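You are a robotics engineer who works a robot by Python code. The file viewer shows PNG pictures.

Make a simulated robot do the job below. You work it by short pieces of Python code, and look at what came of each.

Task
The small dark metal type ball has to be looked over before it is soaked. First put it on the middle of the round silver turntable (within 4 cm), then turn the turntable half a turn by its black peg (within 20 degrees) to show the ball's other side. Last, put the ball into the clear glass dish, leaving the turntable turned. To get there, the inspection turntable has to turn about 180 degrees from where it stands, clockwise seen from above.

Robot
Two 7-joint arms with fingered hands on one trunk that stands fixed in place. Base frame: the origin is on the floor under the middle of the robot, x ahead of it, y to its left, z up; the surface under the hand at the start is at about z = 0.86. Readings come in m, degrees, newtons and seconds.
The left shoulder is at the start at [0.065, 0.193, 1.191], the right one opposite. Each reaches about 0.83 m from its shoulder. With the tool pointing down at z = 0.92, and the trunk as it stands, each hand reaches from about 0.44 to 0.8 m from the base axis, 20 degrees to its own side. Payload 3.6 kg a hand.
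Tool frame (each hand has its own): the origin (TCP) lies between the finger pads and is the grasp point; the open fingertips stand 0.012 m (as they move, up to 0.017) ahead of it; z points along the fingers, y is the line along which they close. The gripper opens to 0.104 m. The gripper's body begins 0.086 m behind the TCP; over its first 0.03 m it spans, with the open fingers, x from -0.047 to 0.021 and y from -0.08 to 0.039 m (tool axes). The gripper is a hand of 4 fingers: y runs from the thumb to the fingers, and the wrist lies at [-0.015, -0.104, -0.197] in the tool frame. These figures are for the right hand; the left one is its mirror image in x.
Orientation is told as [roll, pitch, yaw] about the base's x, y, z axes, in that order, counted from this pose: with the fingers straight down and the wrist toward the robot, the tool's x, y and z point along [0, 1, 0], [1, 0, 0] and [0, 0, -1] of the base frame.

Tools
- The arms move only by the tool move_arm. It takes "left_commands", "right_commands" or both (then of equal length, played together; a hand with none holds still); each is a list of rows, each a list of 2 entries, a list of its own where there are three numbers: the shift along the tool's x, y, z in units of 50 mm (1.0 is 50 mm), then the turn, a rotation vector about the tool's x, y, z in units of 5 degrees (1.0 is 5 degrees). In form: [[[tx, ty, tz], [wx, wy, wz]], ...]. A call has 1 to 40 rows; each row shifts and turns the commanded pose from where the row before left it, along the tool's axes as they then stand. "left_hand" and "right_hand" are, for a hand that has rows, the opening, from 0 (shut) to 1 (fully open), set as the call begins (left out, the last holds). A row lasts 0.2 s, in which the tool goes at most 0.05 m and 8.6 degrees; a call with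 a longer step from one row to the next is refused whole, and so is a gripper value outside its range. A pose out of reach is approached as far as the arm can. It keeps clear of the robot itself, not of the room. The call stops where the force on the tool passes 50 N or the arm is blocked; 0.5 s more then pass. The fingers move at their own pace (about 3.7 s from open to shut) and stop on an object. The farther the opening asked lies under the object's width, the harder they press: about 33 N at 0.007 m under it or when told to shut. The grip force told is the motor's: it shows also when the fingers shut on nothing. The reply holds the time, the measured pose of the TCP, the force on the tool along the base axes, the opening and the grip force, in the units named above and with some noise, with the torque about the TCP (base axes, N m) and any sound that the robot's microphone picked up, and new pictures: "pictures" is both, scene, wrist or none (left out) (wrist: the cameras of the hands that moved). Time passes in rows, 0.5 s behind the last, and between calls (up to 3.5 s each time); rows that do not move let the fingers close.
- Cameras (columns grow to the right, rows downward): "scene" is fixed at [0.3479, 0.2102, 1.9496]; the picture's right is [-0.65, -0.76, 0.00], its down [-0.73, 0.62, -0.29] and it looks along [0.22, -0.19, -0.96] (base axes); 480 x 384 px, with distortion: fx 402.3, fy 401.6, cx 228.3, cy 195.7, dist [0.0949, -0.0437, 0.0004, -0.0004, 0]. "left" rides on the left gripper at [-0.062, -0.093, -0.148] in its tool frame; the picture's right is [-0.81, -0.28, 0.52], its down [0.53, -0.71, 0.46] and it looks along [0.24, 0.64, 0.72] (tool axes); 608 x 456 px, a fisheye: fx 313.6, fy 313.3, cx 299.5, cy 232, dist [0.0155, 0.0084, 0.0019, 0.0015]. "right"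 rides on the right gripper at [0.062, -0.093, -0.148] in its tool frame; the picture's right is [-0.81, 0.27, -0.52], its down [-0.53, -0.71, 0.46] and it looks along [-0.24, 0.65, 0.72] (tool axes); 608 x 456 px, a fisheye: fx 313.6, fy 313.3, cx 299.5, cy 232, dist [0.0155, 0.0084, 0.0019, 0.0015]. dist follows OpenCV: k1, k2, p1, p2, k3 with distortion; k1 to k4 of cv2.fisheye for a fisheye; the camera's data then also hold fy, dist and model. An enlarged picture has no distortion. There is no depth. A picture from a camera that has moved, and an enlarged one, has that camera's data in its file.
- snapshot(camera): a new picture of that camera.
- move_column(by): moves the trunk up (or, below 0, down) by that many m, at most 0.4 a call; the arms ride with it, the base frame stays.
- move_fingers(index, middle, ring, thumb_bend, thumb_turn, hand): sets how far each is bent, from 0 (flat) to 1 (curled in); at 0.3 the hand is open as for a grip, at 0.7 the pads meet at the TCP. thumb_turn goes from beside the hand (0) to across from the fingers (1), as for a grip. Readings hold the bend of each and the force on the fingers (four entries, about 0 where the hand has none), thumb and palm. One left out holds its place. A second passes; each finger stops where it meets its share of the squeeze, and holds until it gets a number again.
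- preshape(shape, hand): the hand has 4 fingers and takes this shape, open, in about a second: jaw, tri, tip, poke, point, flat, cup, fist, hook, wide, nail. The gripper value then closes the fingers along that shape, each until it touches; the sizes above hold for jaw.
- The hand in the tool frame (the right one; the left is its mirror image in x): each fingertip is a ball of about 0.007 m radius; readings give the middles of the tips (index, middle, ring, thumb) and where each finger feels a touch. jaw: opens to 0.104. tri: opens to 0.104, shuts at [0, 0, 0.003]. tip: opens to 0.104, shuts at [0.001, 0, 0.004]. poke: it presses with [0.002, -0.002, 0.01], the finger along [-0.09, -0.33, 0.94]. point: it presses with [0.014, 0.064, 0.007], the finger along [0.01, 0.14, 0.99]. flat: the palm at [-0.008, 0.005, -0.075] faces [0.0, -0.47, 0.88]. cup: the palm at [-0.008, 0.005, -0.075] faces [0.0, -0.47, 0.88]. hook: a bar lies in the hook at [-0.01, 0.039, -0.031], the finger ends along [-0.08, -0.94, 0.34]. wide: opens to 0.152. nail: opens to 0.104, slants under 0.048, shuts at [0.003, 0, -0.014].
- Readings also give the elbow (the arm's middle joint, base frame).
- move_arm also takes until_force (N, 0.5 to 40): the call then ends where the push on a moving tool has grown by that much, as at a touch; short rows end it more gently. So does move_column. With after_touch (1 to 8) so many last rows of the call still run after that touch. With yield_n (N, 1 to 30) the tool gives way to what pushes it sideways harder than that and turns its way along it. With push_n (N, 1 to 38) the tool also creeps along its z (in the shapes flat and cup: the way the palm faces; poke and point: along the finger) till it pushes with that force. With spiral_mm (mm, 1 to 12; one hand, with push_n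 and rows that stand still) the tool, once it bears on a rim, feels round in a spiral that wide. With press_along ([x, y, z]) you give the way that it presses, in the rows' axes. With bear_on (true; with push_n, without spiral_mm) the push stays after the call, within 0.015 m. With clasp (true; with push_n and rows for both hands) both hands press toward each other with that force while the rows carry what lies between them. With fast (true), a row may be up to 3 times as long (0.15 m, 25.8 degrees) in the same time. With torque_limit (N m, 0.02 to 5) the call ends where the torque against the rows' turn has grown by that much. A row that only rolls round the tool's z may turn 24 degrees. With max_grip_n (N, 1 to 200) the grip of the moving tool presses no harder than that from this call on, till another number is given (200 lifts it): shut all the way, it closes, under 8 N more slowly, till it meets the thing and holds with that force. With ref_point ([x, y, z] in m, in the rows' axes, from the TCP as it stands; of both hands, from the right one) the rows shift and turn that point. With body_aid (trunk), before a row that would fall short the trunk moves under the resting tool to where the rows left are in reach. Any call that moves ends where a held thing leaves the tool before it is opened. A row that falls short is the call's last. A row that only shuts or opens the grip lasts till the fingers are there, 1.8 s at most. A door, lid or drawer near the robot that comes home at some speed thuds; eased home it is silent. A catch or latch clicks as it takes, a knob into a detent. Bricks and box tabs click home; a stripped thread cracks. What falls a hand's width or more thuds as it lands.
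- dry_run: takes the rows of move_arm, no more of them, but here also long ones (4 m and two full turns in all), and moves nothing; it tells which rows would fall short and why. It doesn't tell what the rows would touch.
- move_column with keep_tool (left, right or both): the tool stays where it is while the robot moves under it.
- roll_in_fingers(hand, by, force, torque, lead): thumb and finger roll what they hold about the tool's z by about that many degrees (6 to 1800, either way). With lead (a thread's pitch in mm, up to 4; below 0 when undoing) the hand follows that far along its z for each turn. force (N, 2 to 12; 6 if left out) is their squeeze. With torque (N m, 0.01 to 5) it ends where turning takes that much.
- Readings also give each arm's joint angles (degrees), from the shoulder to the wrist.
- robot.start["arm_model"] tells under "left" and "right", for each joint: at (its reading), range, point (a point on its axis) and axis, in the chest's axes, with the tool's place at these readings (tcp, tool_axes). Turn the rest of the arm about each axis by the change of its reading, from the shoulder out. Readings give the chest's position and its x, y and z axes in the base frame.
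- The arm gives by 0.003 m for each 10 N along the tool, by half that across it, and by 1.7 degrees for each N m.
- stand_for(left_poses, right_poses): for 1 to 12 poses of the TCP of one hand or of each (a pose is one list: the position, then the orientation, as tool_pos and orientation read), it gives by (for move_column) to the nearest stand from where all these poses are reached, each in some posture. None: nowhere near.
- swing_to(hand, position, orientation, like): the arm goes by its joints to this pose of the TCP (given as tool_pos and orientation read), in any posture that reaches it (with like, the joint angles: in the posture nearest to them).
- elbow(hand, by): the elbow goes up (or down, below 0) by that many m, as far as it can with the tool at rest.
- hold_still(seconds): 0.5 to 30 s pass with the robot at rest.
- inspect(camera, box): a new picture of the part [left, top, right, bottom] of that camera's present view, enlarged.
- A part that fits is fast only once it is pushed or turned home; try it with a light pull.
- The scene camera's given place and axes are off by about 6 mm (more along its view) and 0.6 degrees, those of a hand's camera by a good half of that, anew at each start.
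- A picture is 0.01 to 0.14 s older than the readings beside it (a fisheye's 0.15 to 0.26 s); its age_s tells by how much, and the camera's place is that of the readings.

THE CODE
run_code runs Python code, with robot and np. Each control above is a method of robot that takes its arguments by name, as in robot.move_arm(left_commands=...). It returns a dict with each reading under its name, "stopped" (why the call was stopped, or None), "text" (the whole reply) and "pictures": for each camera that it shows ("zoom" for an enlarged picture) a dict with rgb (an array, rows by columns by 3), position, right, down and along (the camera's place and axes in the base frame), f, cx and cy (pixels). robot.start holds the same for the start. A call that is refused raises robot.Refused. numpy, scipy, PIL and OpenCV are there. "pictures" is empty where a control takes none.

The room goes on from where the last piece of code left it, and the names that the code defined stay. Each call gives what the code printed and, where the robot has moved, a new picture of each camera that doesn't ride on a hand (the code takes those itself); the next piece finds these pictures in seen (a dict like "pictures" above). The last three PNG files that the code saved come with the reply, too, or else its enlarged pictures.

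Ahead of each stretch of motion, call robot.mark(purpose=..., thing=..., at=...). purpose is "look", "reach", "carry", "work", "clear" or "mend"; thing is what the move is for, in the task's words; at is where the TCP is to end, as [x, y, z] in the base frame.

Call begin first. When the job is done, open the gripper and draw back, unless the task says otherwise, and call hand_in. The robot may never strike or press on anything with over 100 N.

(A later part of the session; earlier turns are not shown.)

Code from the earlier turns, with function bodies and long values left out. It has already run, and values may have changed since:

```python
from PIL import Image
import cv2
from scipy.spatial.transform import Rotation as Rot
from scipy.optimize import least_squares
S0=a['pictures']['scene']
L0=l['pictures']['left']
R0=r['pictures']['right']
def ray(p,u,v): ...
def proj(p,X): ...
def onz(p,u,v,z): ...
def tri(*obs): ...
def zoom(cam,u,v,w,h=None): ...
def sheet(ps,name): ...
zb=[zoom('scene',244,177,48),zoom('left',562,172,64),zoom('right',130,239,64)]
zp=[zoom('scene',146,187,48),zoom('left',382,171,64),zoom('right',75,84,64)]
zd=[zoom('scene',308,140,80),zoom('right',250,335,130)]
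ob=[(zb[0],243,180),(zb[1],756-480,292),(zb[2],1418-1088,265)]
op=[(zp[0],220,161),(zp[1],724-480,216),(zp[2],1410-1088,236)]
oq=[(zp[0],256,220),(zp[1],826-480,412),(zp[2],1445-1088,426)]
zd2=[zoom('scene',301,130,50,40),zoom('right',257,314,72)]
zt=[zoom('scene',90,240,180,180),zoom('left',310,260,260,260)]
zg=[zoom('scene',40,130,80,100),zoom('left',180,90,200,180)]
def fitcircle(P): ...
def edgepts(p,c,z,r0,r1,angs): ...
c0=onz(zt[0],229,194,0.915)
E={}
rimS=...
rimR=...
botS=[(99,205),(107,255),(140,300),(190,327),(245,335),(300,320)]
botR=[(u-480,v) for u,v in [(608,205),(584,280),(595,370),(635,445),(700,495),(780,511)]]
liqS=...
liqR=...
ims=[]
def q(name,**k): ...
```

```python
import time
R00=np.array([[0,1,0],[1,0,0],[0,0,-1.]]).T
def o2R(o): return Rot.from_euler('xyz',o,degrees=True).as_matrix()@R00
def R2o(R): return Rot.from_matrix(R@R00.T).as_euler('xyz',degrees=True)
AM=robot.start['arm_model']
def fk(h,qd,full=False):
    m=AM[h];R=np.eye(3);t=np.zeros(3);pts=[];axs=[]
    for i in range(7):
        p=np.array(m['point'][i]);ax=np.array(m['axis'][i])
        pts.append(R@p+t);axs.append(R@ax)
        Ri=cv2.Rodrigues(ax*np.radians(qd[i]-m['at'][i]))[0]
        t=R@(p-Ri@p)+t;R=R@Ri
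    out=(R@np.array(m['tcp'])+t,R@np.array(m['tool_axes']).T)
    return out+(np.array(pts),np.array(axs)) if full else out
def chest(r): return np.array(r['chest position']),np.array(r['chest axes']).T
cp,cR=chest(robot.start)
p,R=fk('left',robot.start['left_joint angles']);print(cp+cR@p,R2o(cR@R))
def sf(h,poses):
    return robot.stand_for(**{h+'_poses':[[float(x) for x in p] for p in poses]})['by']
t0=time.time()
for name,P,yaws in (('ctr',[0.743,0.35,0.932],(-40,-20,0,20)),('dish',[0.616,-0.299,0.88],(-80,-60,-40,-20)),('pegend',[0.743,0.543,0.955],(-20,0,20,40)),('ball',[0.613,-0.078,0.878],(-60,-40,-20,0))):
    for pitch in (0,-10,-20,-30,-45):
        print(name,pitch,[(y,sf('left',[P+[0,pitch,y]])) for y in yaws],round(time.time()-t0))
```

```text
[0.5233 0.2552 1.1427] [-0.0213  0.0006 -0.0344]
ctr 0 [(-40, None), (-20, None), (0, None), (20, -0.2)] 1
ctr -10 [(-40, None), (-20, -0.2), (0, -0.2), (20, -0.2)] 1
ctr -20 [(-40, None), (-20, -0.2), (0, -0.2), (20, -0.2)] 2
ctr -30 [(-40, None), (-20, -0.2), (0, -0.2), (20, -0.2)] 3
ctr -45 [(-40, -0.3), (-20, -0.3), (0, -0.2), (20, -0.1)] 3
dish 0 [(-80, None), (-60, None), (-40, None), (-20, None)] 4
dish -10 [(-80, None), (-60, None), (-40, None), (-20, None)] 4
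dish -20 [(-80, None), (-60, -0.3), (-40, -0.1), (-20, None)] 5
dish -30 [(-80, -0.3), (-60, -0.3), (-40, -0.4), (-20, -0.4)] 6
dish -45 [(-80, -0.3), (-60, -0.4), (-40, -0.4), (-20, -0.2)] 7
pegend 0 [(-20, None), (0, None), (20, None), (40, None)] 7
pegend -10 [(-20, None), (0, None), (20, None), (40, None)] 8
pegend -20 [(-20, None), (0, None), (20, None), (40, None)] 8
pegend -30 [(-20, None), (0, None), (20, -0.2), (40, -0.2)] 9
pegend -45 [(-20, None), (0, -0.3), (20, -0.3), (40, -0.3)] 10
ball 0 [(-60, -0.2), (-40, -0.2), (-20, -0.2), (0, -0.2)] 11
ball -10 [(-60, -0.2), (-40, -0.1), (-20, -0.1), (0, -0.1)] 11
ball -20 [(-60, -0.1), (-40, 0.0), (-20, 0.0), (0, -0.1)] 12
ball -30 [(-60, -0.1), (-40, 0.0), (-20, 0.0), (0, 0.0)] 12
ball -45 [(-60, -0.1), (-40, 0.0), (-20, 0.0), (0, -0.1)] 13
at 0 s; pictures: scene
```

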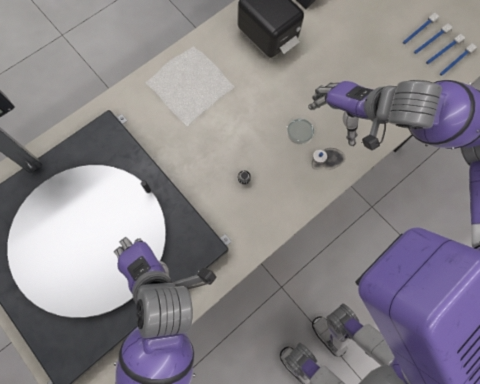

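```python
def ik(h,P,Rt,q0,ch,margin=3,reg=1e-4):
    cp,cR=ch;Pc=cR.T@(np.array(P)-cp);Rc=cR.T@Rt
    rg=np.array(AM[h]['range']);lo=rg[:,0]+margin;hi=rg[:,1]-margin
    q0=np.clip(q0,lo+.01,hi-.01)
    def f(q):
        p,R=fk(h,q);return np.r_[(p-Pc)*1000,np.degrees(cv2.Rodrigues(R@Rc.T)[0][:,0])*3,(q-q0)*reg]
    def J(q):
        p,R,pts,axs=fk(h,q,True)
        return np.vstack([np.cross(axs,p-pts).T*1000*np.pi/180,axs.T*3,np.eye(7)*reg])
    r=least_squares(f,q0,J,bounds=(lo,hi),max_nfev=60)
    return r.x,np.linalg.norm(r.fun[:3]),np.linalg.norm(r.fun[3:6])/3
def row(P0,R0_,P1,R1):
    return [list(map(float,R0_.T@(np.array(P1)-P0)/0.05)),list(map(float,np.degrees(Rot.from_matrix(R0_.T@R1).as_rotvec())/5))]
st=robot.start
PL=np.array(st['left_tool_pos']);RL=o2R(st['left_orientation']);qL=np.array(st['left_joint angles'])
for P,o in (([0.613,-0.078,0.878],[0,0,-20]),([0.613,-0.078,0.878],[0,-10,-30]),([0.743,0.35,0.932],[0,0,10]),([0.743,0.35,0.932],[0,-20,10]),([0.616,-0.299,0.88],[0,0,-45]),([0.616,-0.299,0.88],[0,-20,-45]),([0.743,0.543,0.955],[0,-30,25])):
    d=robot.dry_run(left_commands=[row(PL,RL,P,o2R(o))])
    print(P,o,d['text']);print('   ',ik('left',P,o2R(o),qL,chest(st)))
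print(d.keys())
```

```text
[0.613, -0.078, 0.878] [0, 0, -20] every row is in reach
left fingertips at the last pose, as now bent (base frame): [[0.664, -0.103, 0.876], [0.67, -0.087, 0.875], [0.677, -0.071, 0.879], [0.556, -0.057, 0.877]]
    (array([ 89.1224,   7.3986, -69.7563,  72.7164,  35.3558, -67.635 ,
        42.334 ]), np.float64(3.758835652043088e-05), np.float64(0.0))
[0.613, -0.078, 0.878] [0, -10, -30] every row is in reach
left fingertips at the last pose, as now bent (base frame): [[0.658, -0.111, 0.886], [0.667, -0.097, 0.885], [0.676, -0.082, 0.89], [0.561, -0.048, 0.867]]
    (array([ 90.2967,  15.4191, -77.6922,  80.9702,  34.8305, -52.5698,
        42.8637]), np.float64(6.820336671543792e-05), np.float64(0.0))
[0.743, 0.35, 0.932] [0, 0, 10] every row is in reach
left fingertips at the last pose, as now bent (base frame): [[0.8, 0.355, 0.93], [0.798, 0.372, 0.929], [0.796, 0.389, 0.933], [0.684, 0.341, 0.931]]
    (array([ 99.7696,  25.4256, -45.6805,  29.2394,  45.8351, -56.8397,
         7.9069]), np.float64(8.644581705107677e-05), np.float64(0.0))
[0.743, 0.35, 0.932] [0, -20, 10] every row is in reach
left fingertips at the last pose, as now bent (base frame): [[0.798, 0.354, 0.95], [0.796, 0.371, 0.949], [0.793, 0.388, 0.954], [0.688, 0.341, 0.911]]
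    (array([ 87.844 ,  42.1281, -57.7651,  62.8697,  34.0627, -41.1747,
        39.2782]), np.float64(0.00012440342091514303), np.float64(0.0))
[0.616, -0.299, 0.88] [0, 0, -45] left hand would fall short: row 1 (row 1: joint 2 at its end (1 is at the shoulder); short by 0.059 m and 4.0 degrees; no clear posture reaches the last pose from here; with body_aid the robot looks for a place from which the rows are in reach)
left fingertips at the last pose, as now bent (base frame): [[0.65, -0.343, 0.878], [0.663, -0.332, 0.877], [0.676, -0.321, 0.881], [0.572, -0.256, 0.879]]
    (array([100.1102, -20.    , -90.0058,  36.4798,  62.4182, -36.3587,
        20.9649]), np.float64(31.758100674533736), np.float64(9.304519285385435))
[0.616, -0.299, 0.88] [0, -20, -45] every row is in reach
left fingertips at the last pose, as now bent (base frame): [[0.649, -0.342, 0.898], [0.662, -0.33, 0.898], [0.673, -0.318, 0.902], [0.575, -0.259, 0.859]]
    (array([ 95.591 , -20.    , -90.0017,  35.9858,  45.1883, -23.5753,
        32.429 ]), np.float64(5.548567300269111), np.float64(1.126638696783348))
[0.743, 0.543, 0.955] [0, -30, 25] every row is in reach
left fingertips at the last pose, as now bent (base frame): [[0.792, 0.56, 0.982], [0.786, 0.576, 0.982], [0.778, 0.591, 0.986], [0.697, 0.523, 0.925]]
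    (array([ 85.8218,  40.6468, -34.6853,  37.6782,  27.2411, -25.9603,
        24.4454]), np.float64(0.00016619193232971668), np.float64(0.0))
dict_keys(['stopped', 'text', 'every row is in reach', 'left fingertips at the last pose, as now bent (base frame)', 'pictures'])
at 0 s; pictures: scene
```

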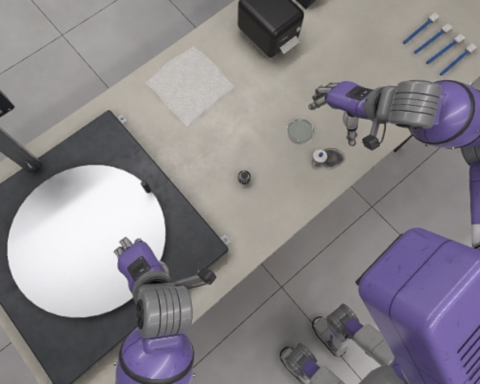

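```python
for o in ([0,0,-45],[0,-5,-45],[0,-10,-45],[0,-15,-45],[0,-10,-55],[0,-15,-55],[0,-20,-55]):
    d=robot.dry_run(left_commands=[row(PL,RL,[0.616,-0.299,0.88],o2R(o))]);print(o,d['text'].split('\n')[0])
W=np.array([0.015,-0.104,-0.197])
# forcing poses: low right-hand poses
force={}
for z in np.arange(0.95,0.2,-0.03):
    b=sf('right',[[0.35,-0.35,z,0,0,0]])
    if b is not None and b not in force: force[b]=[0.35,-0.35,float(z),0,0,0]
print(force)
sh0=np.array([0.066,0.192,1.192])
for b,fp in force.items():
    pts=[]
    for az,el in ((0,0),(0,-40),(0,30),(50,0),(50,-35),(85,-10),(-15,-15)):
        dv=np.array([np.cos(np.radians(el))*np.cos(np.radians(az)),np.cos(np.radians(el))*np.sin(np.radians(az)),np.sin(np.radians(el))])
        o=[0,-40-el,az];Rr=o2R(o);c=sh0+[0,0,b]
        lo,hi=0.42,0.9
        ok=lambda d: robot.stand_for(left_poses=[[float(x) for x in list(c+dv*d-Rr@W)+o]],right_poses=[fp])['by']==b
        if not ok(lo):
            lo=0.52
            if not ok(lo): continue
        for _ in range(7):
            m=(lo+hi)/2
            if ok(m): lo=m
            else: hi=m
        pts.append(c+dv*lo)
    pts=np.array(pts)
    if len(pts)>=4:
        rr=least_squares(lambda q:np.linalg.norm(pts-q[:3],axis=1)-q[3],[*c,0.55]);print(b,len(pts),rr.x,np.std(rr.fun))
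    else: print(b,pts)
```

```text
[0, 0, -45] left hand would fall short: row 1 (row 1: joint 2 at its end (1 is at the shoulder); short by 0.059 m and 4.0 degrees; no clear posture reaches the last pose from here; with body_aid the robot looks for a place from which the rows are in reach)
[0, -5, -45] left hand would fall short: row 1 (row 1: joint 2 at its end (1 is at the shoulder); short by 0.04 m and 3.0 degrees; no clear posture reaches the last pose from here; with body_aid the robot looks for a place from which the rows are in reach)
[0, -10, -45] left hand would fall short: row 1 (row 1: joint 2 at its end (1 is at the shoulder); short by 0.024 m and 2.0 degrees; no clear posture reaches the last pose from here; with body_aid the robot looks for a place from which the rows are in reach)
[0, -15, -45] left hand would fall short: row 1 (row 1: joint 2 at its end (1 is at the shoulder); short by 0.009 m and 1.0 degrees; the last pose is in reach with the trunk moved by -0.05 m; with body_aid the robot looks for a place from which the rows are in reach)
[0, -10, -55] left hand would fall short: row 1 (row 1: joint 2 at its end (1 is at the shoulder); short by 0.028 m and 3.0 degrees; the last pose is in reach with the trunk moved by -0.35 m; with body_aid the robot looks for a place from which the rows are in reach)
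[0, -15, -55] left hand would fall short: row 1 (row 1: joint 2 at its end (1 is at the shoulder); short by 0.013 m and 1.0 degrees; the last pose is in reach with the trunk moved by -0.05 m; with body_aid the robot looks for a place from which the rows are in reach)
[0, -20, -55] every row is in reach
{0.0: [0.35, -0.35, 0.95, 0, 0, 0], -0.1: [0.35, -0.35, 0.5599999999999996, 0, 0, 0], -0.2: [0.35, -0.35, 0.4399999999999995, 0, 0, 0], -0.3: [0.35, -0.35, 0.3499999999999994, 0, 0, 0], -0.4: [0.35, -0.35, 0.22999999999999932, 0, 0, 0]}
0.0 7 [0.1449 0.2556 1.2545 0.457 ] 0.021727279895426353
-0.1 7 [0.1917 0.28   1.1002 0.4124] 0.016965594339221915
-0.2 7 [0.074  0.1687 1.0351 0.5269] 0.009419674522634995
-0.3 7 [0.1522 0.2398 0.9023 0.4779] 0.012084942891811671
-0.4 7 [0.1932 0.2248 0.7401 0.5242] 0.015021362445786033
at 0 s; pictures: scene
```

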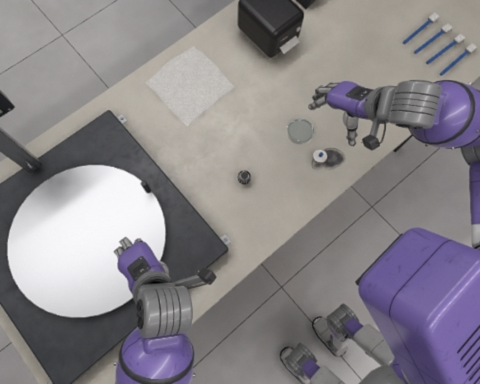

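```python
OBS=[]  # cam, pic, u, v, name, sigma_px
def add(name,cam,p,u,v,s): OBS.append((cam,p,u,v,name,s))
for n,o in (('ball',ob),('pegtop',op),('pegbot',oq)):
    for cam,(p,u,v) in zip(('scene','left','right'),o): add(n,cam,p,u,v,1.5 if n!='pegbot' else 3)
for n,o in (('corner',((S0,328/3-.33,331/3-.33),(L0,711/2-.25,193/2-.25),(R0,368/2-.25,130/2-.25))),('screw',((S0,678/3-.33,719/3-.33),(L0,1055/2-.25,576/2-.25),(R0,19/2-.25,471/2-.25))),
            ('t1',((S0,563/3-.33,378/3-.33),(L0,921/2-.25,213/2-.25),(R0,388/2-.25,295/2-.25))),('t2',((S0,704/3-.33,259/3-.33),(L0,1050/2-.25,124/2-.25),(R0,555/2-.25,395/2-.25)))):
    for cam,(p,u,v) in zip(('scene','left','right'),o): add(n,cam,p,u,v,0.8)
add('bottle','scene',zd[0],304,260,1.5);add('bottle','right',zd[1],718-480,413,1.5)
CAL={c:np.zeros(6) for c in ('scene','left','right')}
SIG={'scene':np.array([.004,.004,.007,.006,.006,.006]),'left':np.array([.002,.002,.003,.0035,.0035,.0035])};SIG['right']=SIG['left']
def cor(cam,p,c=None):
    c=CAL[cam] if c is None else c
    M=np.stack([p['right'],p['down'],p['along']],1);q=dict(p)
    q['position']=p['position']+M@c[:3];M=M@cv2.Rodrigues(c[3:])[0]
    q['right'],q['down'],q['along']=M.T;return q
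KNOWN={}
def ba():
    names=sorted({o[4] for o in OBS});cams=list(CAL)
    X0=[KNOWN[n][0] if n in KNOWN else tri(*[(o[1],o[2],o[3]) for o in OBS if o[4]==n])[0] for n in names]
    def f(x):
        r=[x[6*i:6*i+6]/SIG[c] for i,c in enumerate(cams)]
        X=x[18:].reshape(-1,3)
        for cam,p,u,v,n,s in OBS:
            i=cams.index(cam);r.append((proj(cor(cam,p,x[6*i:6*i+6]),X[names.index(n)])[0]-[u,v])/s)
        for n,(P,s) in KNOWN.items(): r.append((X[names.index(n)]-P)/s)
        return np.concatenate(r)
    r=least_squares(f,np.r_[np.zeros(18),np.ravel(X0)],x_scale=1e-3)
    cov=np.linalg.inv(r.jac.T@r.jac);sd=np.sqrt(np.diag(cov))
    for i,c in enumerate(cams): CAL[c]=r.x[6*i:6*i+6];print(c,CAL[c])
    out={}
    for i,n in enumerate(names): out[n]=r.x[18+3*i:21+3*i];print(n,out[n],sd[18+3*i:21+3*i])
    print('chi2',2*r.cost,len(r.fun)-len(r.x));return out
PT=ba()

from scipy.interpolate import PchipInterpolator, BSpline
from scipy.spatial.transform import Slerp
def pose(r,h='left'): return np.array(r[h+'_tool_pos']),np.array(r[h+'_orientation'],float)
def path(ctrl,vmax=0.04,wmax=7.0,n=None,deg=2):
    """smooth B-spline through control poses [x,y,z,roll,pitch,yaw]; eased speed"""
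    c=np.array(ctrl,float);k=min(deg,len(c)-1)
    t=np.r_[[0]*k,np.linspace(0,1,len(c)-k+1),[1]*k];u=np.linspace(0,1,600);Q=BSpline(t,c,k)(u)
    Rs=Rot.from_euler('xyz',Q[:,3:],degrees=True)
    ds=np.maximum(np.linalg.norm(np.diff(Q[:,:3],axis=0),axis=1)/vmax,np.degrees((Rs[:-1].inv()*Rs[1:]).magnitude())/wmax)
    s=np.r_[0,np.cumsum(ds)]
    def prof(n):
        i=np.arange(n);return np.minimum(1,np.minimum(i+1,n-i)/3.)
    if n is None:
        n=1
        while prof(n).sum()<s[-1]: n+=1
    w=np.r_[0,np.cumsum(prof(n))];w=w/w[-1]*s[-1]
    return np.stack([np.interp(w,s,Q[:,j]) for j in range(6)],1)
def rows(Q): return [row(Q[i,:3],o2R(Q[i,3:]),Q[i+1,:3],o2R(Q[i+1,3:])) for i in range(len(Q)-1)]
def cur(r,h='left'): return np.r_[pose(r,h)]
def show(r,h='left'):
    print('stopped',r['stopped'],'clock',r['clock'])
    for k in r:
        if k.startswith(h+'_') or k in('chest position',) or not (k.startswith(('left_','right_','chest','trunk')) or k in('stopped','clock','text','pictures')): print('  ',k,r[k])
Z=[[0,0,0],[0,0,0]]
B=PT['ball']
Q=path([cur(st),[B[0],B[1],1.04,0,0,-25],[B[0],B[1],0.93,0,0,-25]])
print(len(Q),Q[::3]);print(robot.dry_run(left_commands=rows(Q))['text'])
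```

```text
scene [ 0.001  -0.0018 -0.0007  0.0001  0.0014 -0.0012]
left [ 0.0008  0.001   0.0021 -0.001   0.0005  0.0001]
right [ 0.0005 -0.001  -0.0022  0.0014  0.0005  0.0018]
ball [ 0.6129 -0.0769  0.8914] [0.0027 0.0019 0.0043]
bottle [ 0.5217 -0.2868  0.8873] [0.0032 0.0045 0.0109]
corner [1.0151 0.0928 0.9002] [0.0065 0.0025 0.0054]
pegbot [0.741  0.1561 0.9176] [0.0036 0.0021 0.0043]
pegtop [0.7407 0.1559 0.9801] [0.0034 0.002  0.0037]
screw [0.5119 0.0763 0.8683] [0.0023 0.002  0.0047]
t1 [ 0.8496 -0.0568  0.8638] [0.005  0.0024 0.0055]
t2 [ 0.8588 -0.2494  0.865 ] [0.0054 0.0035 0.006 ]
chi2 5.344692608120122 22
14 [[  0.5236   0.2546   1.1406   0.       0.       0.1   ]
 [  0.5426   0.1839   1.1178   0.       0.      -5.2495]
 [  0.5706   0.0802   1.077    0.       0.     -13.107 ]
 [  0.5967  -0.017    1.0218   0.       0.     -20.4651]
 [  0.6126  -0.0758   0.9427   0.       0.     -24.9158]]
every row is in reach
left fingertips at the last pose, as now bent (base frame): [[0.661, -0.106, 0.928], [0.669, -0.091, 0.927], [0.677, -0.076, 0.931], [0.558, -0.051, 0.929]]
at 0 s; pictures: scene
```

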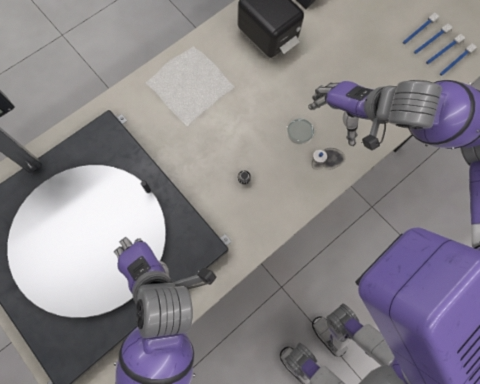

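```python
robot.mark(purpose='reach',thing='type ball',at=[0.613,-0.077,0.884])
r=robot.preshape(shape='tri',hand='left');show(r)
r=robot.move_arm(left_commands=rows(Q),left_hand=0.6,pictures='wrist');show(r)
CMD=Q[-1].copy();print(CMD)
L1=robot.snapshot(camera='left')['pictures']['left']
Image.fromarray(L1['rgb']).resize((1216,912),Image.LANCZOS).save('left.png')
uv=proj(L1,B)[0];print(uv)
z1=zoom('left',uv[0],uv[1]-10,170);z1s=zoom('scene',244,177,120,96)
sheet([z1,z1s],'z.png');print(proj(cor('left',z1),B))
```

```text
stopped None clock 0.9
   left_tool_pos [0.5235, 0.2547, 1.1406]
   left_orientation [0.0, 0.0, 0.1]
   left_ft_force [-1.0, 0.8, -0.9]
   left_torque [0.0, 0.01, 0.0]
   left_opening 0.1024
   left_grasp_force 0.1
   left_shape tri
   left_bend [0.31, 0.3, 0.92, 0.3, 0.97]
   left_finger forces [0.0, 0.1, 0.1, 0.1, 0.0, 0.0]
   left_fingertips [[-0.008, 0.0582, 0.0031], [0.0089, 0.0588, 0.004], [0.0256, -0.0079, -0.052], [-0.0006, -0.0595, 0.001]]
   left_joint angles [99.9, 53.9, -38.9, 110.5, 64.4, -102.7, 40.2]
   left_elbow [0.2625, 0.435, 1.1557]
   chest position [0.0479, -0.0005, 1.2012]
stopped None clock 3.9
   left_tool_pos [0.6116, -0.0761, 0.9288]
   left_orientation [-0.2, 0.2, -25.4]
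   left_ft_force [0.5, -0.5, -0.4]
   left_torque [0.03, 0.04, -0.01]
   left_opening 0.0625
   left_grasp_force 0.0
   left_shape tri
   left_bend [0.46, 0.46, 0.95, 0.46, 1.0]
   left_finger forces [0.0, 0.0, 0.1, 0.0, 0.0, 0.0]
   left_fingertips [[-0.0091, 0.0372, 0.004], [0.0094, 0.0375, 0.0031], [0.0254, -0.0072, -0.056], [-0.0003, -0.0393, 0.0035]]
   left_joint angles [92.0, 8.3, -64.7, 76.0, 40.7, -72.3, 34.3]
   left_elbow [0.3533, 0.2107, 1.0757]
   left joints allow a turn about the tool's z of [70.0, -80.0]
   chest position [0.048, -0.0005, 1.2012]
[  0.6129  -0.0769   0.93     0.       0.     -25.    ]
[325.3766 306.2346]
z.png [(608, 608, 3), (384, 480, 3)]
[[289.5492 309.0642]]
at 4 s; pictures: scene, left.png, z.png
```

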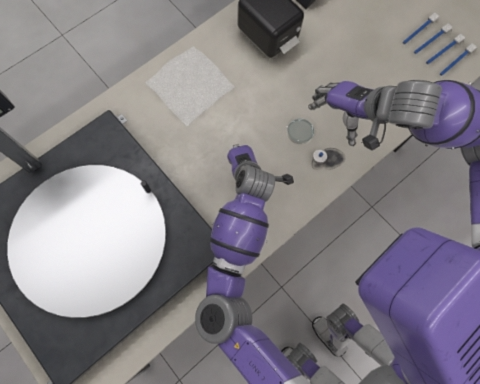

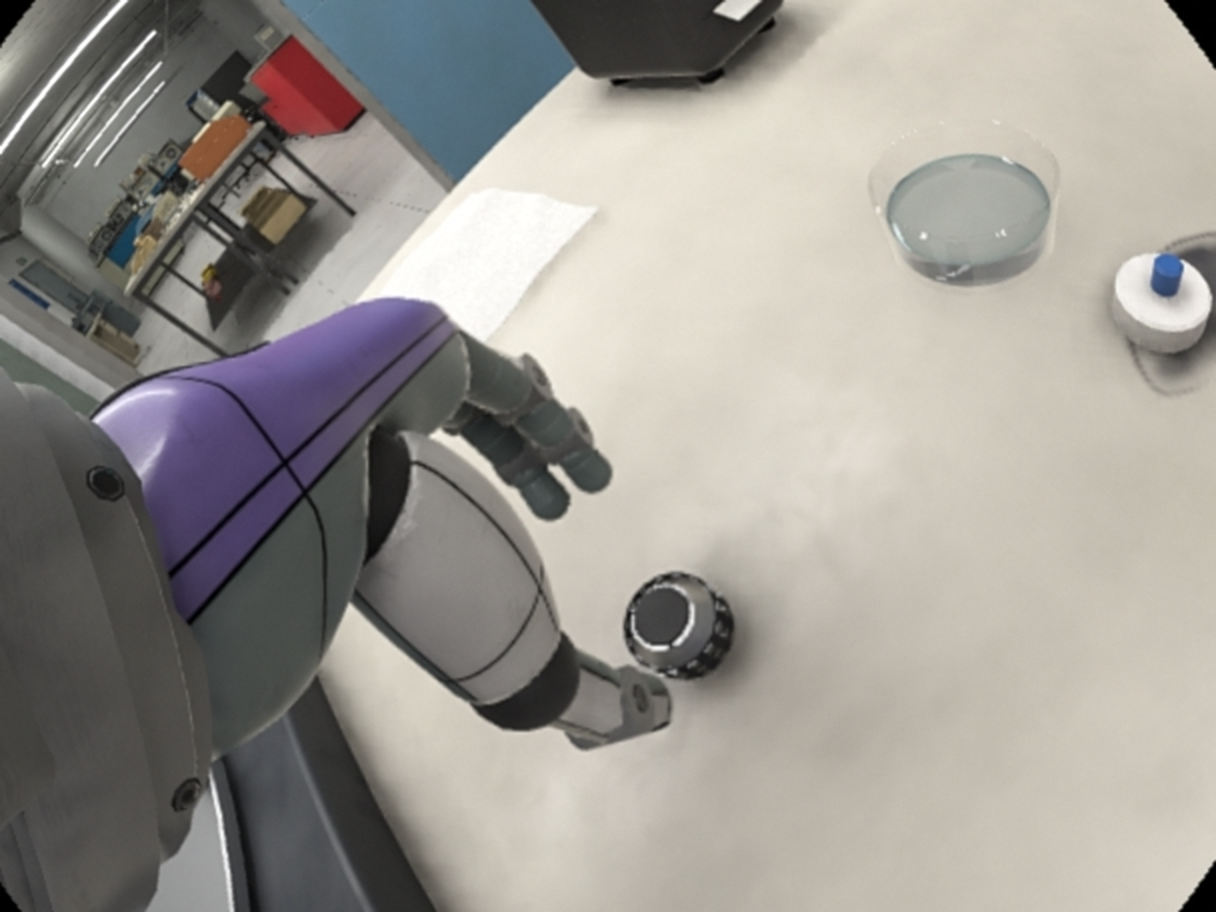

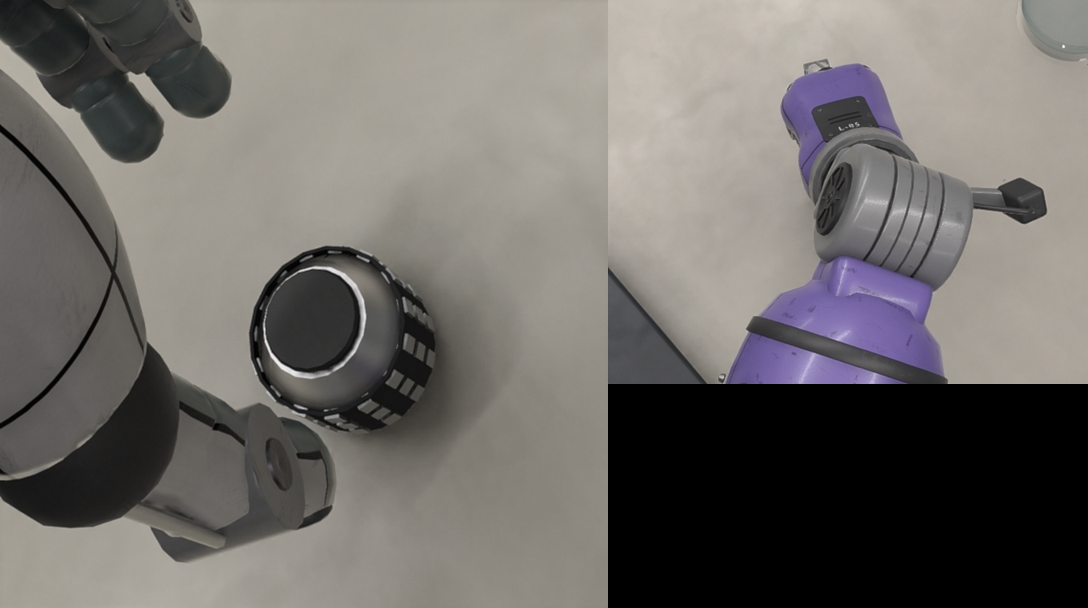

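```python
z1d=zoom('left',483,103,120);z1b=zoom('left',578,150,60);z1r=zoom('right',110,225,170)
sheet([z1d,z1b],'d.png');sheet([z1r],'r.png')
P,o=pose(r);Rr=o2R(o);tips=P+np.array(r['left_fingertips'])@Rr.T;print(tips)
print(proj(z1,tips),proj(cor('left',z1),tips));print(proj(cor('right',z1r),tips))
```

```text
d.png [(608, 608, 3), (608, 608, 3)]
r.png [(608, 608, 3)]
[[ 0.6413 -0.1003  0.9247]
 [ 0.6495 -0.0837  0.9255]
 [ 0.6163 -0.05    0.9847]
 [ 0.576  -0.0595  0.9254]]
[[ 198.3693   95.6294]
 [ 124.3352  139.306 ]
 [-136.1609  268.8892]
 [ 282.1032  477.7092]] [[ 193.634    89.8575]
 [ 118.9378  134.0717]
 [-147.7947  263.5636]
 [ 277.2131  475.4356]]
[[509.7812 292.0664]
 [491.3015 265.5748]
 [398.9327 206.0758]
 [354.9823 336.8716]]
at 4 s; pictures: d.png, r.png
```

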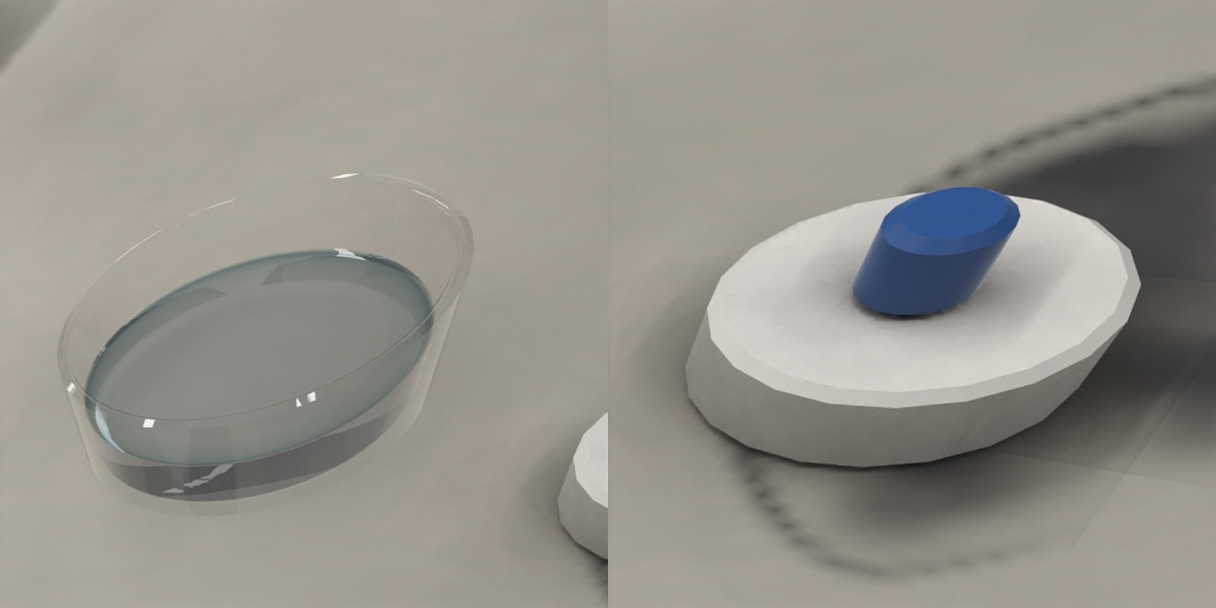

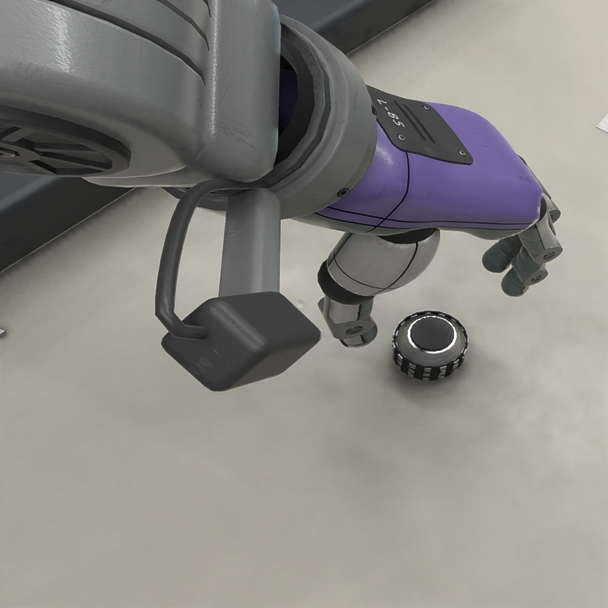

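```python
add('ball','left',z1,311,320,2);add('bottle','left',z1b,952-608,213,2)
add('idx','left',z1,197,82,3);add('mid','left',z1,127,127,3)
add('idx','right',z1r,513,284,3);add('mid','right',z1r,494,260,3)
KNOWN['idx']=(tips[0],0.0008);KNOWN['mid']=(tips[1],0.0008)
add('t2','left',L1,599/2-.25,207/2-.25,0.8)
PT=ba();B=PT['ball']
c1=cor('left',z1)
upper=[(251,325),(268,282),(300,254),(335,246),(372,258),(396,290),(405,335),(392,378),(360,408),(325,419),(285,408),(260,375)]
lower=[(410,280),(430,316),(437,355),(426,392),(398,422),(362,434)]
for z in (0.885,0.88,0.875,0.87,0.865):
    print(z,fitcircle([onz(c1,*q,z) for q in upper])[0],fitcircle([onz(c1,*q,z) for q in lower])[0])
cd=cor('left',z1d)
rimL=[(58,358),(75,305),(130,248),(220,201),(345,173),(420,184),(465,216),(473,255),(440,315),(380,362),(300,398),(220,417),(150,420),(90,405)]
botL=[(98,477),(130,502),(200,516),(280,505),(350,474),(408,425)]
liqL=[(85,400),(105,352),(170,298),(250,264),(340,250),(400,266),(432,305),(410,365),(340,420),(260,455),(180,467),(115,449)]
for nm,a_,b_,c_,zs in (('rim',rimL,rimS,rimR,(0.885,.89,.895)),('bot',botL,botS,botR,(.855,.86,.865)),('liq',liqL,liqS,liqR,(.865,.87,.875))):
    for z in zs: print(nm,z,fitcircle([onz(cd,*q,z) for q in a_])[0],fitcircle([onz(cor('scene',zd2[0]),*q,z) for q in b_])[0],fitcircle([onz(cor('right',zd2[1]),*q,z) for q in c_])[0])
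for n,cam in (('s','scene'),('l','left'),('r','right')):
    p,px=E[n];print(n,fitcircle([onz(cor(cam,p),*q,PT['pegbot'][2]) for q in px]))
```

```text
scene [ 0.0003 -0.0008 -0.006  -0.0022  0.0008  0.0039]
left [-0.0007  0.0017  0.004  -0.0058  0.0008  0.0068]
right [-0.0012  0.0004 -0.0027 -0.0049 -0.0002  0.0057]
ball [ 0.6124 -0.0754  0.8843] [0.0017 0.0007 0.0022]
bottle [ 0.5188 -0.2878  0.8787] [0.0014 0.0015 0.0023]
corner [1.021  0.0941 0.8909] [0.0045 0.0017 0.0038]
idx [ 0.6416 -0.0999  0.925 ] [0.0007 0.0006 0.0007]
mid [ 0.6494 -0.0837  0.9254] [0.0007 0.0006 0.0007]
pegbot [0.7429 0.1591 0.9112] [0.0022 0.0011 0.0025]
pegtop [0.7426 0.1586 0.9746] [0.002  0.001  0.0021]
screw [0.5108 0.0796 0.8628] [0.0017 0.0011 0.003 ]
t1 [ 0.8525 -0.0564  0.8544] [0.0034 0.0015 0.0037]
t2 [ 0.8639 -0.2554  0.8497] [0.0035 0.0018 0.0031]
chi2 32.39026069135722 36
0.885 [ 0.6081 -0.0756  0.0177] [ 0.6001 -0.0771  0.017 ]
0.88 [ 0.6108 -0.0752  0.0181] [-189.1462  -73.9146  203.5957]
0.875 [ 0.6136 -0.0747  0.0186] [-148.1909  -57.9465  159.6398]
0.87 [ 0.6164 -0.0743  0.0191] [-359.0671 -139.9067  385.8858]
0.865 [ 0.6192 -0.0738  0.0195] [-284.6298 -110.9054  306.0006]
rim 0.885 [ 0.6136 -0.2991  0.0424] [ 0.6149 -0.3002  0.0426] [ 0.6166 -0.3003  0.0426]
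rim 0.89 [ 0.6107 -0.2936  0.0413] [ 0.6136 -0.2978  0.0424] [ 0.6142 -0.2987  0.0421]
rim 0.895 [ 0.6078 -0.2881  0.0401] [ 0.6124 -0.2954  0.0422] [ 0.6119 -0.2972  0.0416]
bot 0.855 [ 0.6106 -0.2926  0.0389] [ 0.615  -0.2994  0.0408] [ 0.6139 -0.2999  0.0413]
bot 0.86 [ 0.6082 -0.288   0.038 ] [ 0.6138 -0.2971  0.0406] [ 0.6118 -0.2984  0.0409]
bot 0.865 [ 0.6057 -0.2834  0.0371] [ 0.6125 -0.2948  0.0404] [ 0.6096 -0.297   0.0404]
liq 0.865 [ 0.614  -0.2996  0.0381] [ 0.6154 -0.3013  0.0387] [ 0.6155 -0.3007  0.0392]
liq 0.87 [ 0.6113 -0.2946  0.0371] [ 0.6141 -0.299   0.0385] [ 0.6133 -0.2992  0.0387]
liq 0.875 [ 0.6087 -0.2896  0.0362] [ 0.6129 -0.2966  0.0383] [ 0.6111 -0.2977  0.0383]
s (array([0.744 , 0.3533, 0.1998]), np.float64(0.0022586911480528787))
l (array([0.7429, 0.3541, 0.1994]), np.float64(0.0030347987882091286))
r (array([0.7421, 0.3506, 0.1996]), np.float64(0.005199302437614201))
at 4 s; pictures: none, as the robot has not moved
```

```python
robot.mark(purpose='reach',thing='type ball',at=[0.6128,-0.0752,0.874])
Q=path([cur(r),[0.6128,-0.0752,0.874,0,0,-25]],vmax=0.018)
r=robot.move_arm(left_commands=rows(Q));show(r)
if r['stopped'] is None and np.linalg.norm(r['left_ft_force'])<4:
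    r=robot.move_arm(left_commands=[Z],left_hand=0.0,max_grip_n=10);show(r)
z2=zoom('left',310,290,190);z2r=zoom('right',130,235,90)
sheet([z2,z2r],'z.png')
```

```text
stopped None clock 5.5
   left_tool_pos [0.6126, -0.0755, 0.8738]
   left_orientation [0.3, 0.0, -24.7]
   left_ft_force [0.3, 0.0, -0.7]
   left_torque [0.02, 0.02, 0.0]
   left_opening 0.0625
   left_grasp_force 0.0
   left_shape tri
   left_bend [0.46, 0.46, 0.95, 0.46, 1.0]
   left_finger forces [0.1, 0.0, 0.0, 0.0, 0.1, 0.0]
   left_fingertips [[-0.0091, 0.0372, 0.004], [0.0094, 0.0375, 0.0031], [0.0254, -0.0072, -0.056], [-0.0003, -0.0393, 0.0035]]
   left_joint angles [87.2, 7.7, -66.5, 72.5, 36.3, -66.5, 34.5]
   left_elbow [0.3434, 0.2074, 1.0509]
   left joints allow a turn about the tool's z of [60.0, -80.0]
   chest position [0.048, -0.0006, 1.2012]
stopped None clock 7.6
   left_tool_pos [0.6124, -0.0758, 0.8739]
   left_orientation [0.3, 0.0, -24.8]
   left_ft_force [0.7, -0.8, -0.1]
   left_mean force [-0.02, -0.06, 0.15]
   left_torque [-0.02, -0.03, 0.0]
   left_opening 0.0277
   left_grasp_force 10.0
   left_shape tri
   left_bend [0.6, 0.6, 0.98, 0.58, 1.0]
   left_finger forces [5.1, 4.9, 0.1, 0.1, 9.9, 0.0]
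   left_fingertips [[-0.0094, 0.0197, 0.0035], [0.009, 0.0183, 0.0036], [0.0252, -0.0064, -0.0598], [0.0003, -0.0238, 0.0033]]
   left_touch [[-0.0086, 0.0158, 0.0036], [0.0075, 0.0152, 0.0046], None, [0.0004, -0.0185, 0.0032]]
   left_joint angles [87.2, 7.7, -66.5, 72.6, 36.3, -66.5, 34.6]
   left_elbow [0.3434, 0.2074, 1.0509]
   left joints allow a turn about the tool's z of [60.0, -80.0]
   chest position [0.048, -0.0005, 1.2012]
z.png [(608, 608, 3), (608, 608, 3)]
at 8 s; pictures: scene, z.png
```

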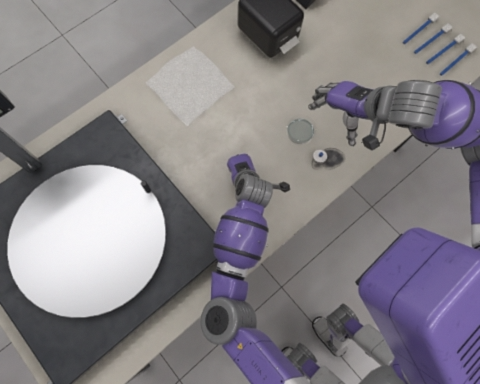

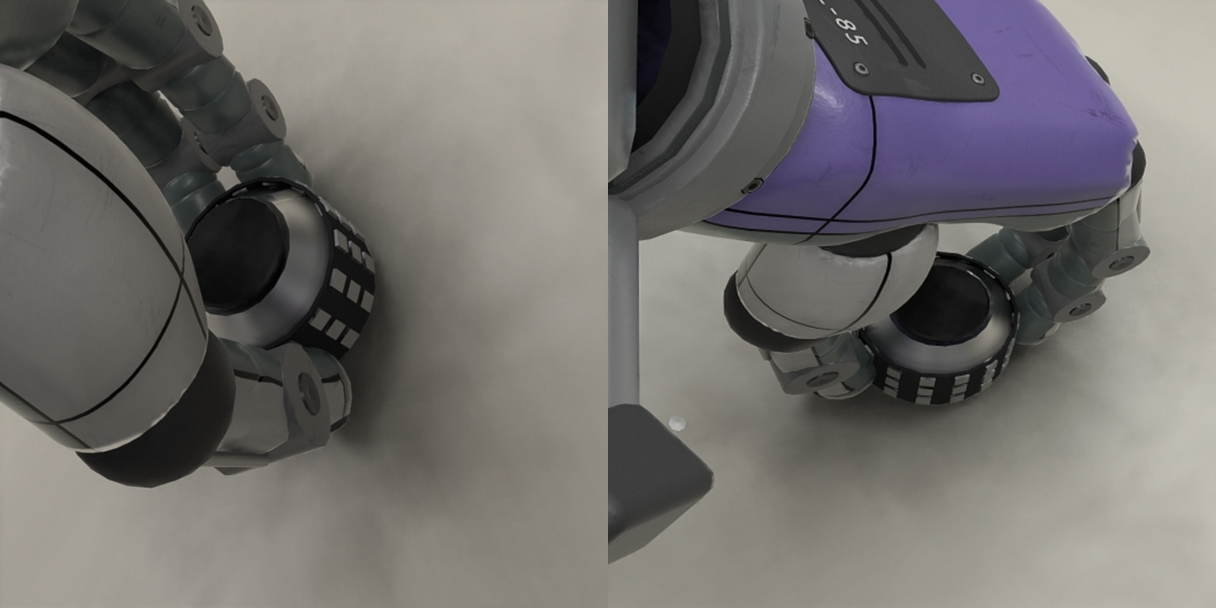

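```python
P,o=pose(r);Rr=o2R(o)
for n,a_,b_ in (('thumbIP',(309,393),(821-608,379)),('idxDIP',(269,107),(1081-608,307)),('idxPIP',(200,22),(1123-608,264)),('balltop',(238,253),(940-608,303))):
    X,e=tri((cor('left',z2),*a_),(cor('right',z2r),*b_));print(n,Rr.T@(X-P),e)
C=np.array([0.743,0.353])
Q=path([cur(r),[0.6124,-0.0758,0.98,0,0,-25],[0.645,0.23,1.01,0,0,0],[0.7445,0.353,1.0,0,0,10],[0.7445,0.353,0.944,0,0,10]])
print(Q[:,:3]);d=robot.dry_run(left_commands=rows(Q));print(d['text'])
if d['text'].startswith('every'):
    robot.mark(purpose='carry',thing='type ball',at=[0.7445,0.353,0.932])
    r=robot.move_arm(left_commands=rows(Q));show(r)
    L2=robot.snapshot(camera='left')['pictures']['left'];z3=zoom('left',310,290,190)
    sheet([L2,z3],'z.png')
```

```text
thumbIP [-0.0131 -0.0402 -0.0331] [0.0011, 0.0011]
idxDIP [-0.0167  0.0259 -0.0126] [0.0014, 0.0014]
idxPIP [-0.0186  0.0325 -0.0359] [0.0019, 0.0019]
balltop [-0.0029 -0.0048 -0.0198] [0.0008, 0.0008]
[[ 0.6124 -0.0758  0.8739]
 [ 0.6125 -0.0752  0.8872]
 [ 0.6131 -0.0696  0.9131]
 [ 0.6153 -0.049   0.9468]
 [ 0.6186 -0.0173  0.9703]
 [ 0.6226  0.0196  0.9847]
 [ 0.6267  0.0584  0.9927]
 [ 0.6311  0.0978  0.997 ]
 [ 0.637   0.137   1.0004]
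 [ 0.6449  0.176   1.0032]
 [ 0.6556  0.2143  1.0053]
 [ 0.6702  0.2514  1.0062]
 [ 0.6903  0.2857  1.0054]
 [ 0.7149  0.3164  1.    ]
 [ 0.7365  0.3431  0.9808]
 [ 0.7437  0.352   0.9572]
 [ 0.7445  0.353   0.944 ]]
every row is in reach
left fingertips at the last pose, as now bent (base frame): [[0.765, 0.349, 0.941], [0.761, 0.367, 0.941], [0.732, 0.378, 1.005], [0.72, 0.35, 0.942]]
stopped None clock 11.5
   left_tool_pos [0.7435, 0.3554, 0.9467]
   left_orientation [0.1, -0.1, 10.1]
   left_ft_force [-1.0, 0.4, -0.2]
   left_torque [-0.01, 0.0, 0.01]
   left_opening 0.0272
   left_grasp_force 10.1
   left_shape tri
   left_bend [0.6, 0.61, 1.0, 0.58, 1.0]
   left_finger forces [4.9, 4.7, 0.0, 0.1, 9.6, 0.1]
   left_fingertips [[-0.0094, 0.0197, 0.0035], [0.009, 0.0183, 0.0036], [0.0259, -0.0038, -0.0659], [0.0003, -0.0238, 0.0033]]
   left_touch [[-0.0079, 0.0152, 0.004], [0.0068, 0.014, 0.004], None, [0.0001, -0.0193, 0.0028]]
   left_joint angles [102.2, 25.8, -48.7, 28.0, 48.7, -57.4, 7.5]
   left_elbow [0.3516, 0.3061, 1.1411]
   left joints allow a turn about the tool's z of [10.0, -30.0]
   chest position [0.0478, -0.0005, 1.2016]
z.png [(456, 608, 3), (608, 608, 3)]
at 12 s; pictures: scene, z.png
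```

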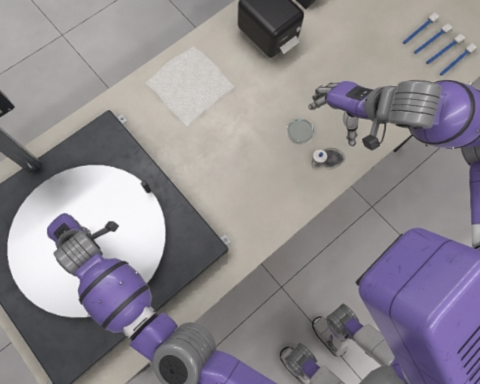

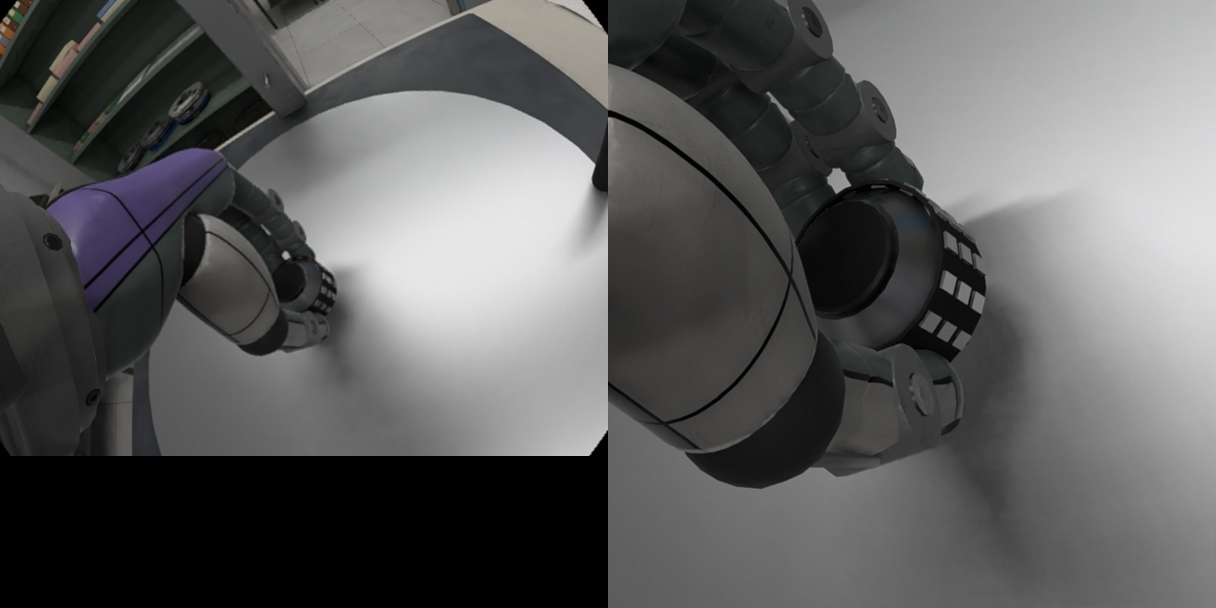

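```python
Q=np.linspace(cur(r),[0.7445,0.3525,0.9257,0,0,10],8)
r=robot.move_arm(left_commands=rows(Q),until_force=2.5);show(r)
z3=zoom('left',310,290,190);sheet([z3],'z.png')
```

```text
stopped stopped in row 7 (left hand): the force on the tool changed by as much as was asked; the commanded pose now lies on the row's line, as far along as the tool got clock 13.4
   left_tool_pos [0.7439, 0.353, 0.9299]
   left_orientation [0.0, 0.1, 10.4]
   left_ft_force [-0.2, -0.3, 0.2]
   left_torque [-0.01, -0.01, -0.01]
   left_opening 0.0272
   left_grasp_force 9.9
   left_shape tri
   left_bend [0.6, 0.61, 1.0, 0.58, 1.0]
   left_finger forces [5.1, 4.8, 0.0, 0.0, 9.8, 0.0]
   left_fingertips [[-0.0094, 0.0197, 0.0035], [0.009, 0.0183, 0.0036], [0.0259, -0.0038, -0.0659], [-0.0003, -0.0248, 0.0036]]
   left_touch [[-0.0076, 0.0154, 0.0038], [0.007, 0.014, 0.0042], None, [0.0007, -0.0189, 0.0033]]
   left_joint angles [101.2, 24.8, -48.4, 26.1, 48.3, -55.3, 7.1]
   left_elbow [0.3523, 0.303, 1.1355]
   left joints allow a turn about the tool's z of [10.0, -30.0]
   chest position [0.0477, -0.0006, 1.2016]
   stopped in row 7 (left hand) the force on the tool changed by as much as was asked; the commanded pose now lies on the row's line, as far along as the tool got
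z.png [(608, 608, 3)]
at 13 s; pictures: scene, z.png
```

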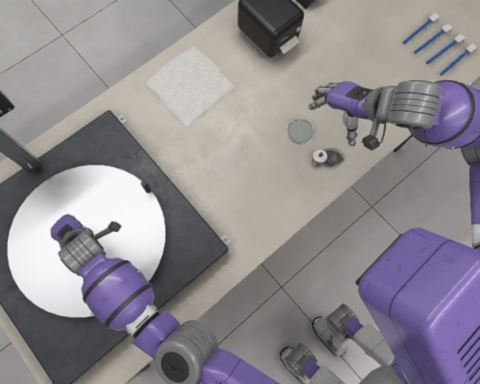

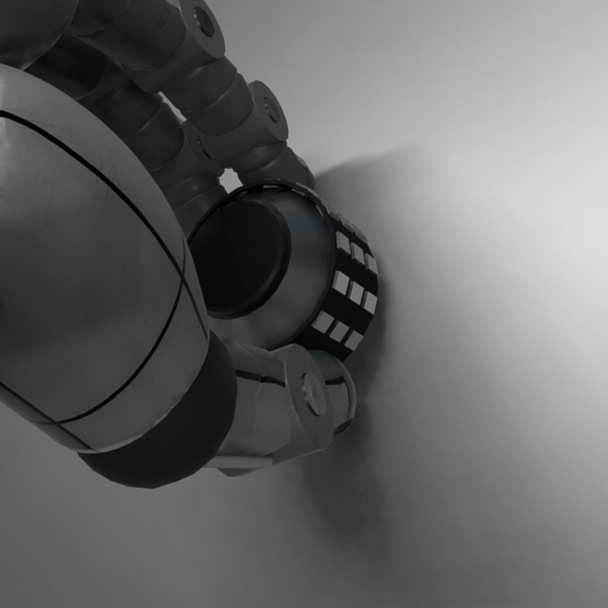

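```python
PLACE=cur(r)
qn=np.array(r['left_joint angles']);ch=chest(r)
for pitch in (-20,-25,-30,-35):
    for yaw in (10,20,30):
        q_,e,e2=ik('left',[0.744,0.547,0.958],o2R([0,pitch,yaw]),qn,ch);print(pitch,yaw,q_.round(0),round(e,1))
PEG=np.array([0.7427,0.159]);RP=0.194
def arc(c,a0,a1,z,o0,o1,step=7.0,R=RP):
    n=1
    prof=lambda n:np.minimum(1,np.minimum(np.arange(n)+1,n-np.arange(n))/4.)
    while prof(n).sum()*step<abs(a1-a0): n+=1
    w=np.r_[0,np.cumsum(prof(n))];w/=w[-1];a=np.radians(a0+(a1-a0)*w)
    return np.c_[c[0]+R*np.cos(a),c[1]+R*np.sin(a),a*0+z,np.array(o0)+np.outer(w,np.array(o1)-o0)]
Q=path([cur(r),[0.742,0.353,1.0,0,-5,10],[0.742,0.27,1.03,0,-22,18],[*PEG,1.03,0,-30,22],[*PEG,0.957,0,-30,22]],vmax=0.035)
A=arc(C,-90,-270,0.957,[0,-30,22],[0,-30,22],step=9)
print(Q);print(len(A));print(robot.dry_run(left_commands=(rows(Q)+rows(A))[:40])['text'])
q_=qn
for p in A[::3]:
    q_,e,_=ik('left',p[:3],o2R(p[3:]),q_,ch);print(p[:2],q_.round(0),round(e,1),ch[0]+ch[1]@fk('left',q_,True)[2][3])
for z in (0.908,0.911):
    Pp,px=edgepts(cor('left',L2),C,z,0.19,0.21,np.arange(0,360,3));print(z,len(Pp),fitcircle(Pp))
    cs=cor('scene',zt[0]);Pp,px=edgepts(cs,C,z,0.188,0.212,np.arange(0,360,3));f=fitcircle(Pp);print(z,len(Pp),f)
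    pg=onz(cor('scene',zp[0]),220,161,z+0.0635)[:2]-f[0][:2];print(np.linalg.norm(pg),np.degrees(np.arctan2(pg[1],pg[0])))
```

```text
-20 10 [100.  35. -20.  11.  58. -32. -37.] 11.0
-20 20 [101.  34. -34.  11.  53. -29. -14.] 4.8
-20 30 [103.  32. -46.  11.  41. -29.  13.] 1.7
-25 10 [ 98.  35. -22.  11.  69. -29. -44.] 6.0
-25 20 [ 95.  37. -34.  21.  52. -26.  -8.] 0.0
-25 30 [ 94.  38. -43.  29.  29. -30.  28.] 0.0
-30 10 [ 97.  36. -19.  11.  78. -26. -54.] 1.7
-30 20 [ 88.  40. -34.  32.  46. -23.   3.] 0.0
-30 30 [ 88.  40. -40.  37.  18. -28.  38.] 0.0
-35 10 [ 89.  37. -16.  22.  81. -24. -54.] 0.0
-35 20 [ 83.  42. -32.  37.  39. -18.  10.] 0.0
-35 30 [ 82.  40. -32.  42.   6. -26.  45.] 0.0
[[  0.7439   0.353    0.9299   0.       0.1     10.4   ]
 [  0.7436   0.3527   0.9412   0.      -0.7742  10.3639]
 [  0.743    0.35     0.9636   0.      -2.8923  10.5035]
 [  0.7423   0.3375   0.995    0.      -7.3963  11.5522]
 [  0.742    0.3116   1.015    0.     -13.4758  13.9886]
 [  0.742    0.2792   1.024    0.     -19.1283  16.6644]
 [  0.7422   0.2456   1.0287   0.     -23.2937  18.668 ]
 [  0.7424   0.2117   1.03     0.     -26.2036  20.1018]
 [  0.7426   0.1801   1.0193   0.     -28.4794  21.2397]
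 [  0.7427   0.1629   0.9906   0.     -29.7179  21.859 ]
 [  0.7427   0.1594   0.9683   0.     -29.9739  21.987 ]
 [  0.7427   0.159    0.957    0.     -30.      22.    ]]
24
every row is in reach
left fingertips at the last pose, as now bent (base frame): [[0.766, 0.546, 0.964], [0.758, 0.562, 0.963], [0.701, 0.558, 1.012], [0.726, 0.538, 0.942]]
[0.743 0.159] [104.  25. -92.  73.  12. -69.  92.] 0.0 [0.3542 0.2964 1.1289]
[0.6977 0.1644] [103.  31. -93.  88.  11. -76.  95.] 0.0 [0.3399 0.3301 1.1298]
[0.617  0.2055] [103.  46. -96. 110.   8. -84.  99.] 0.0 [0.2973 0.3953 1.136 ]
[0.5638 0.2788] [102.  63. -98. 123.   5. -80. 100.] 0.0 [0.2289 0.4559 1.1487]
[0.5496 0.3682] [103.  77. -99. 121.   4. -64.  98.] 0.0 [0.1595 0.4898 1.1661]
[0.5776 0.4544] [104.  81. -98. 106.   6. -46.  94.] 0.0 [0.1419 0.4953 1.1723]
[0.6416 0.5184] [105.  72. -98.  82.  14. -30.  87.] 0.0 [0.1863 0.48   1.1661]
[0.7202 0.5457] [106.  54. -99.  49.  34. -16.  69.] 0.0 [0.2668 0.4291 1.1535]
0.908 30 (array([0.7421, 0.3547, 0.2024]), np.float64(0.0007142685308839891))
0.908 106 (array([0.7452, 0.3536, 0.2004]), np.float64(0.000776514465498721))
0.195119145204497 -90.45183021543437
0.911 29 (array([0.7396, 0.3547, 0.2006]), np.float64(0.00023294248262918229))
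0.911 106 (array([0.7441, 0.3532, 0.1999]), np.float64(0.0007198061729792463))
0.1945687949374609 -90.46899484345718
at 13 s; pictures: scene
```

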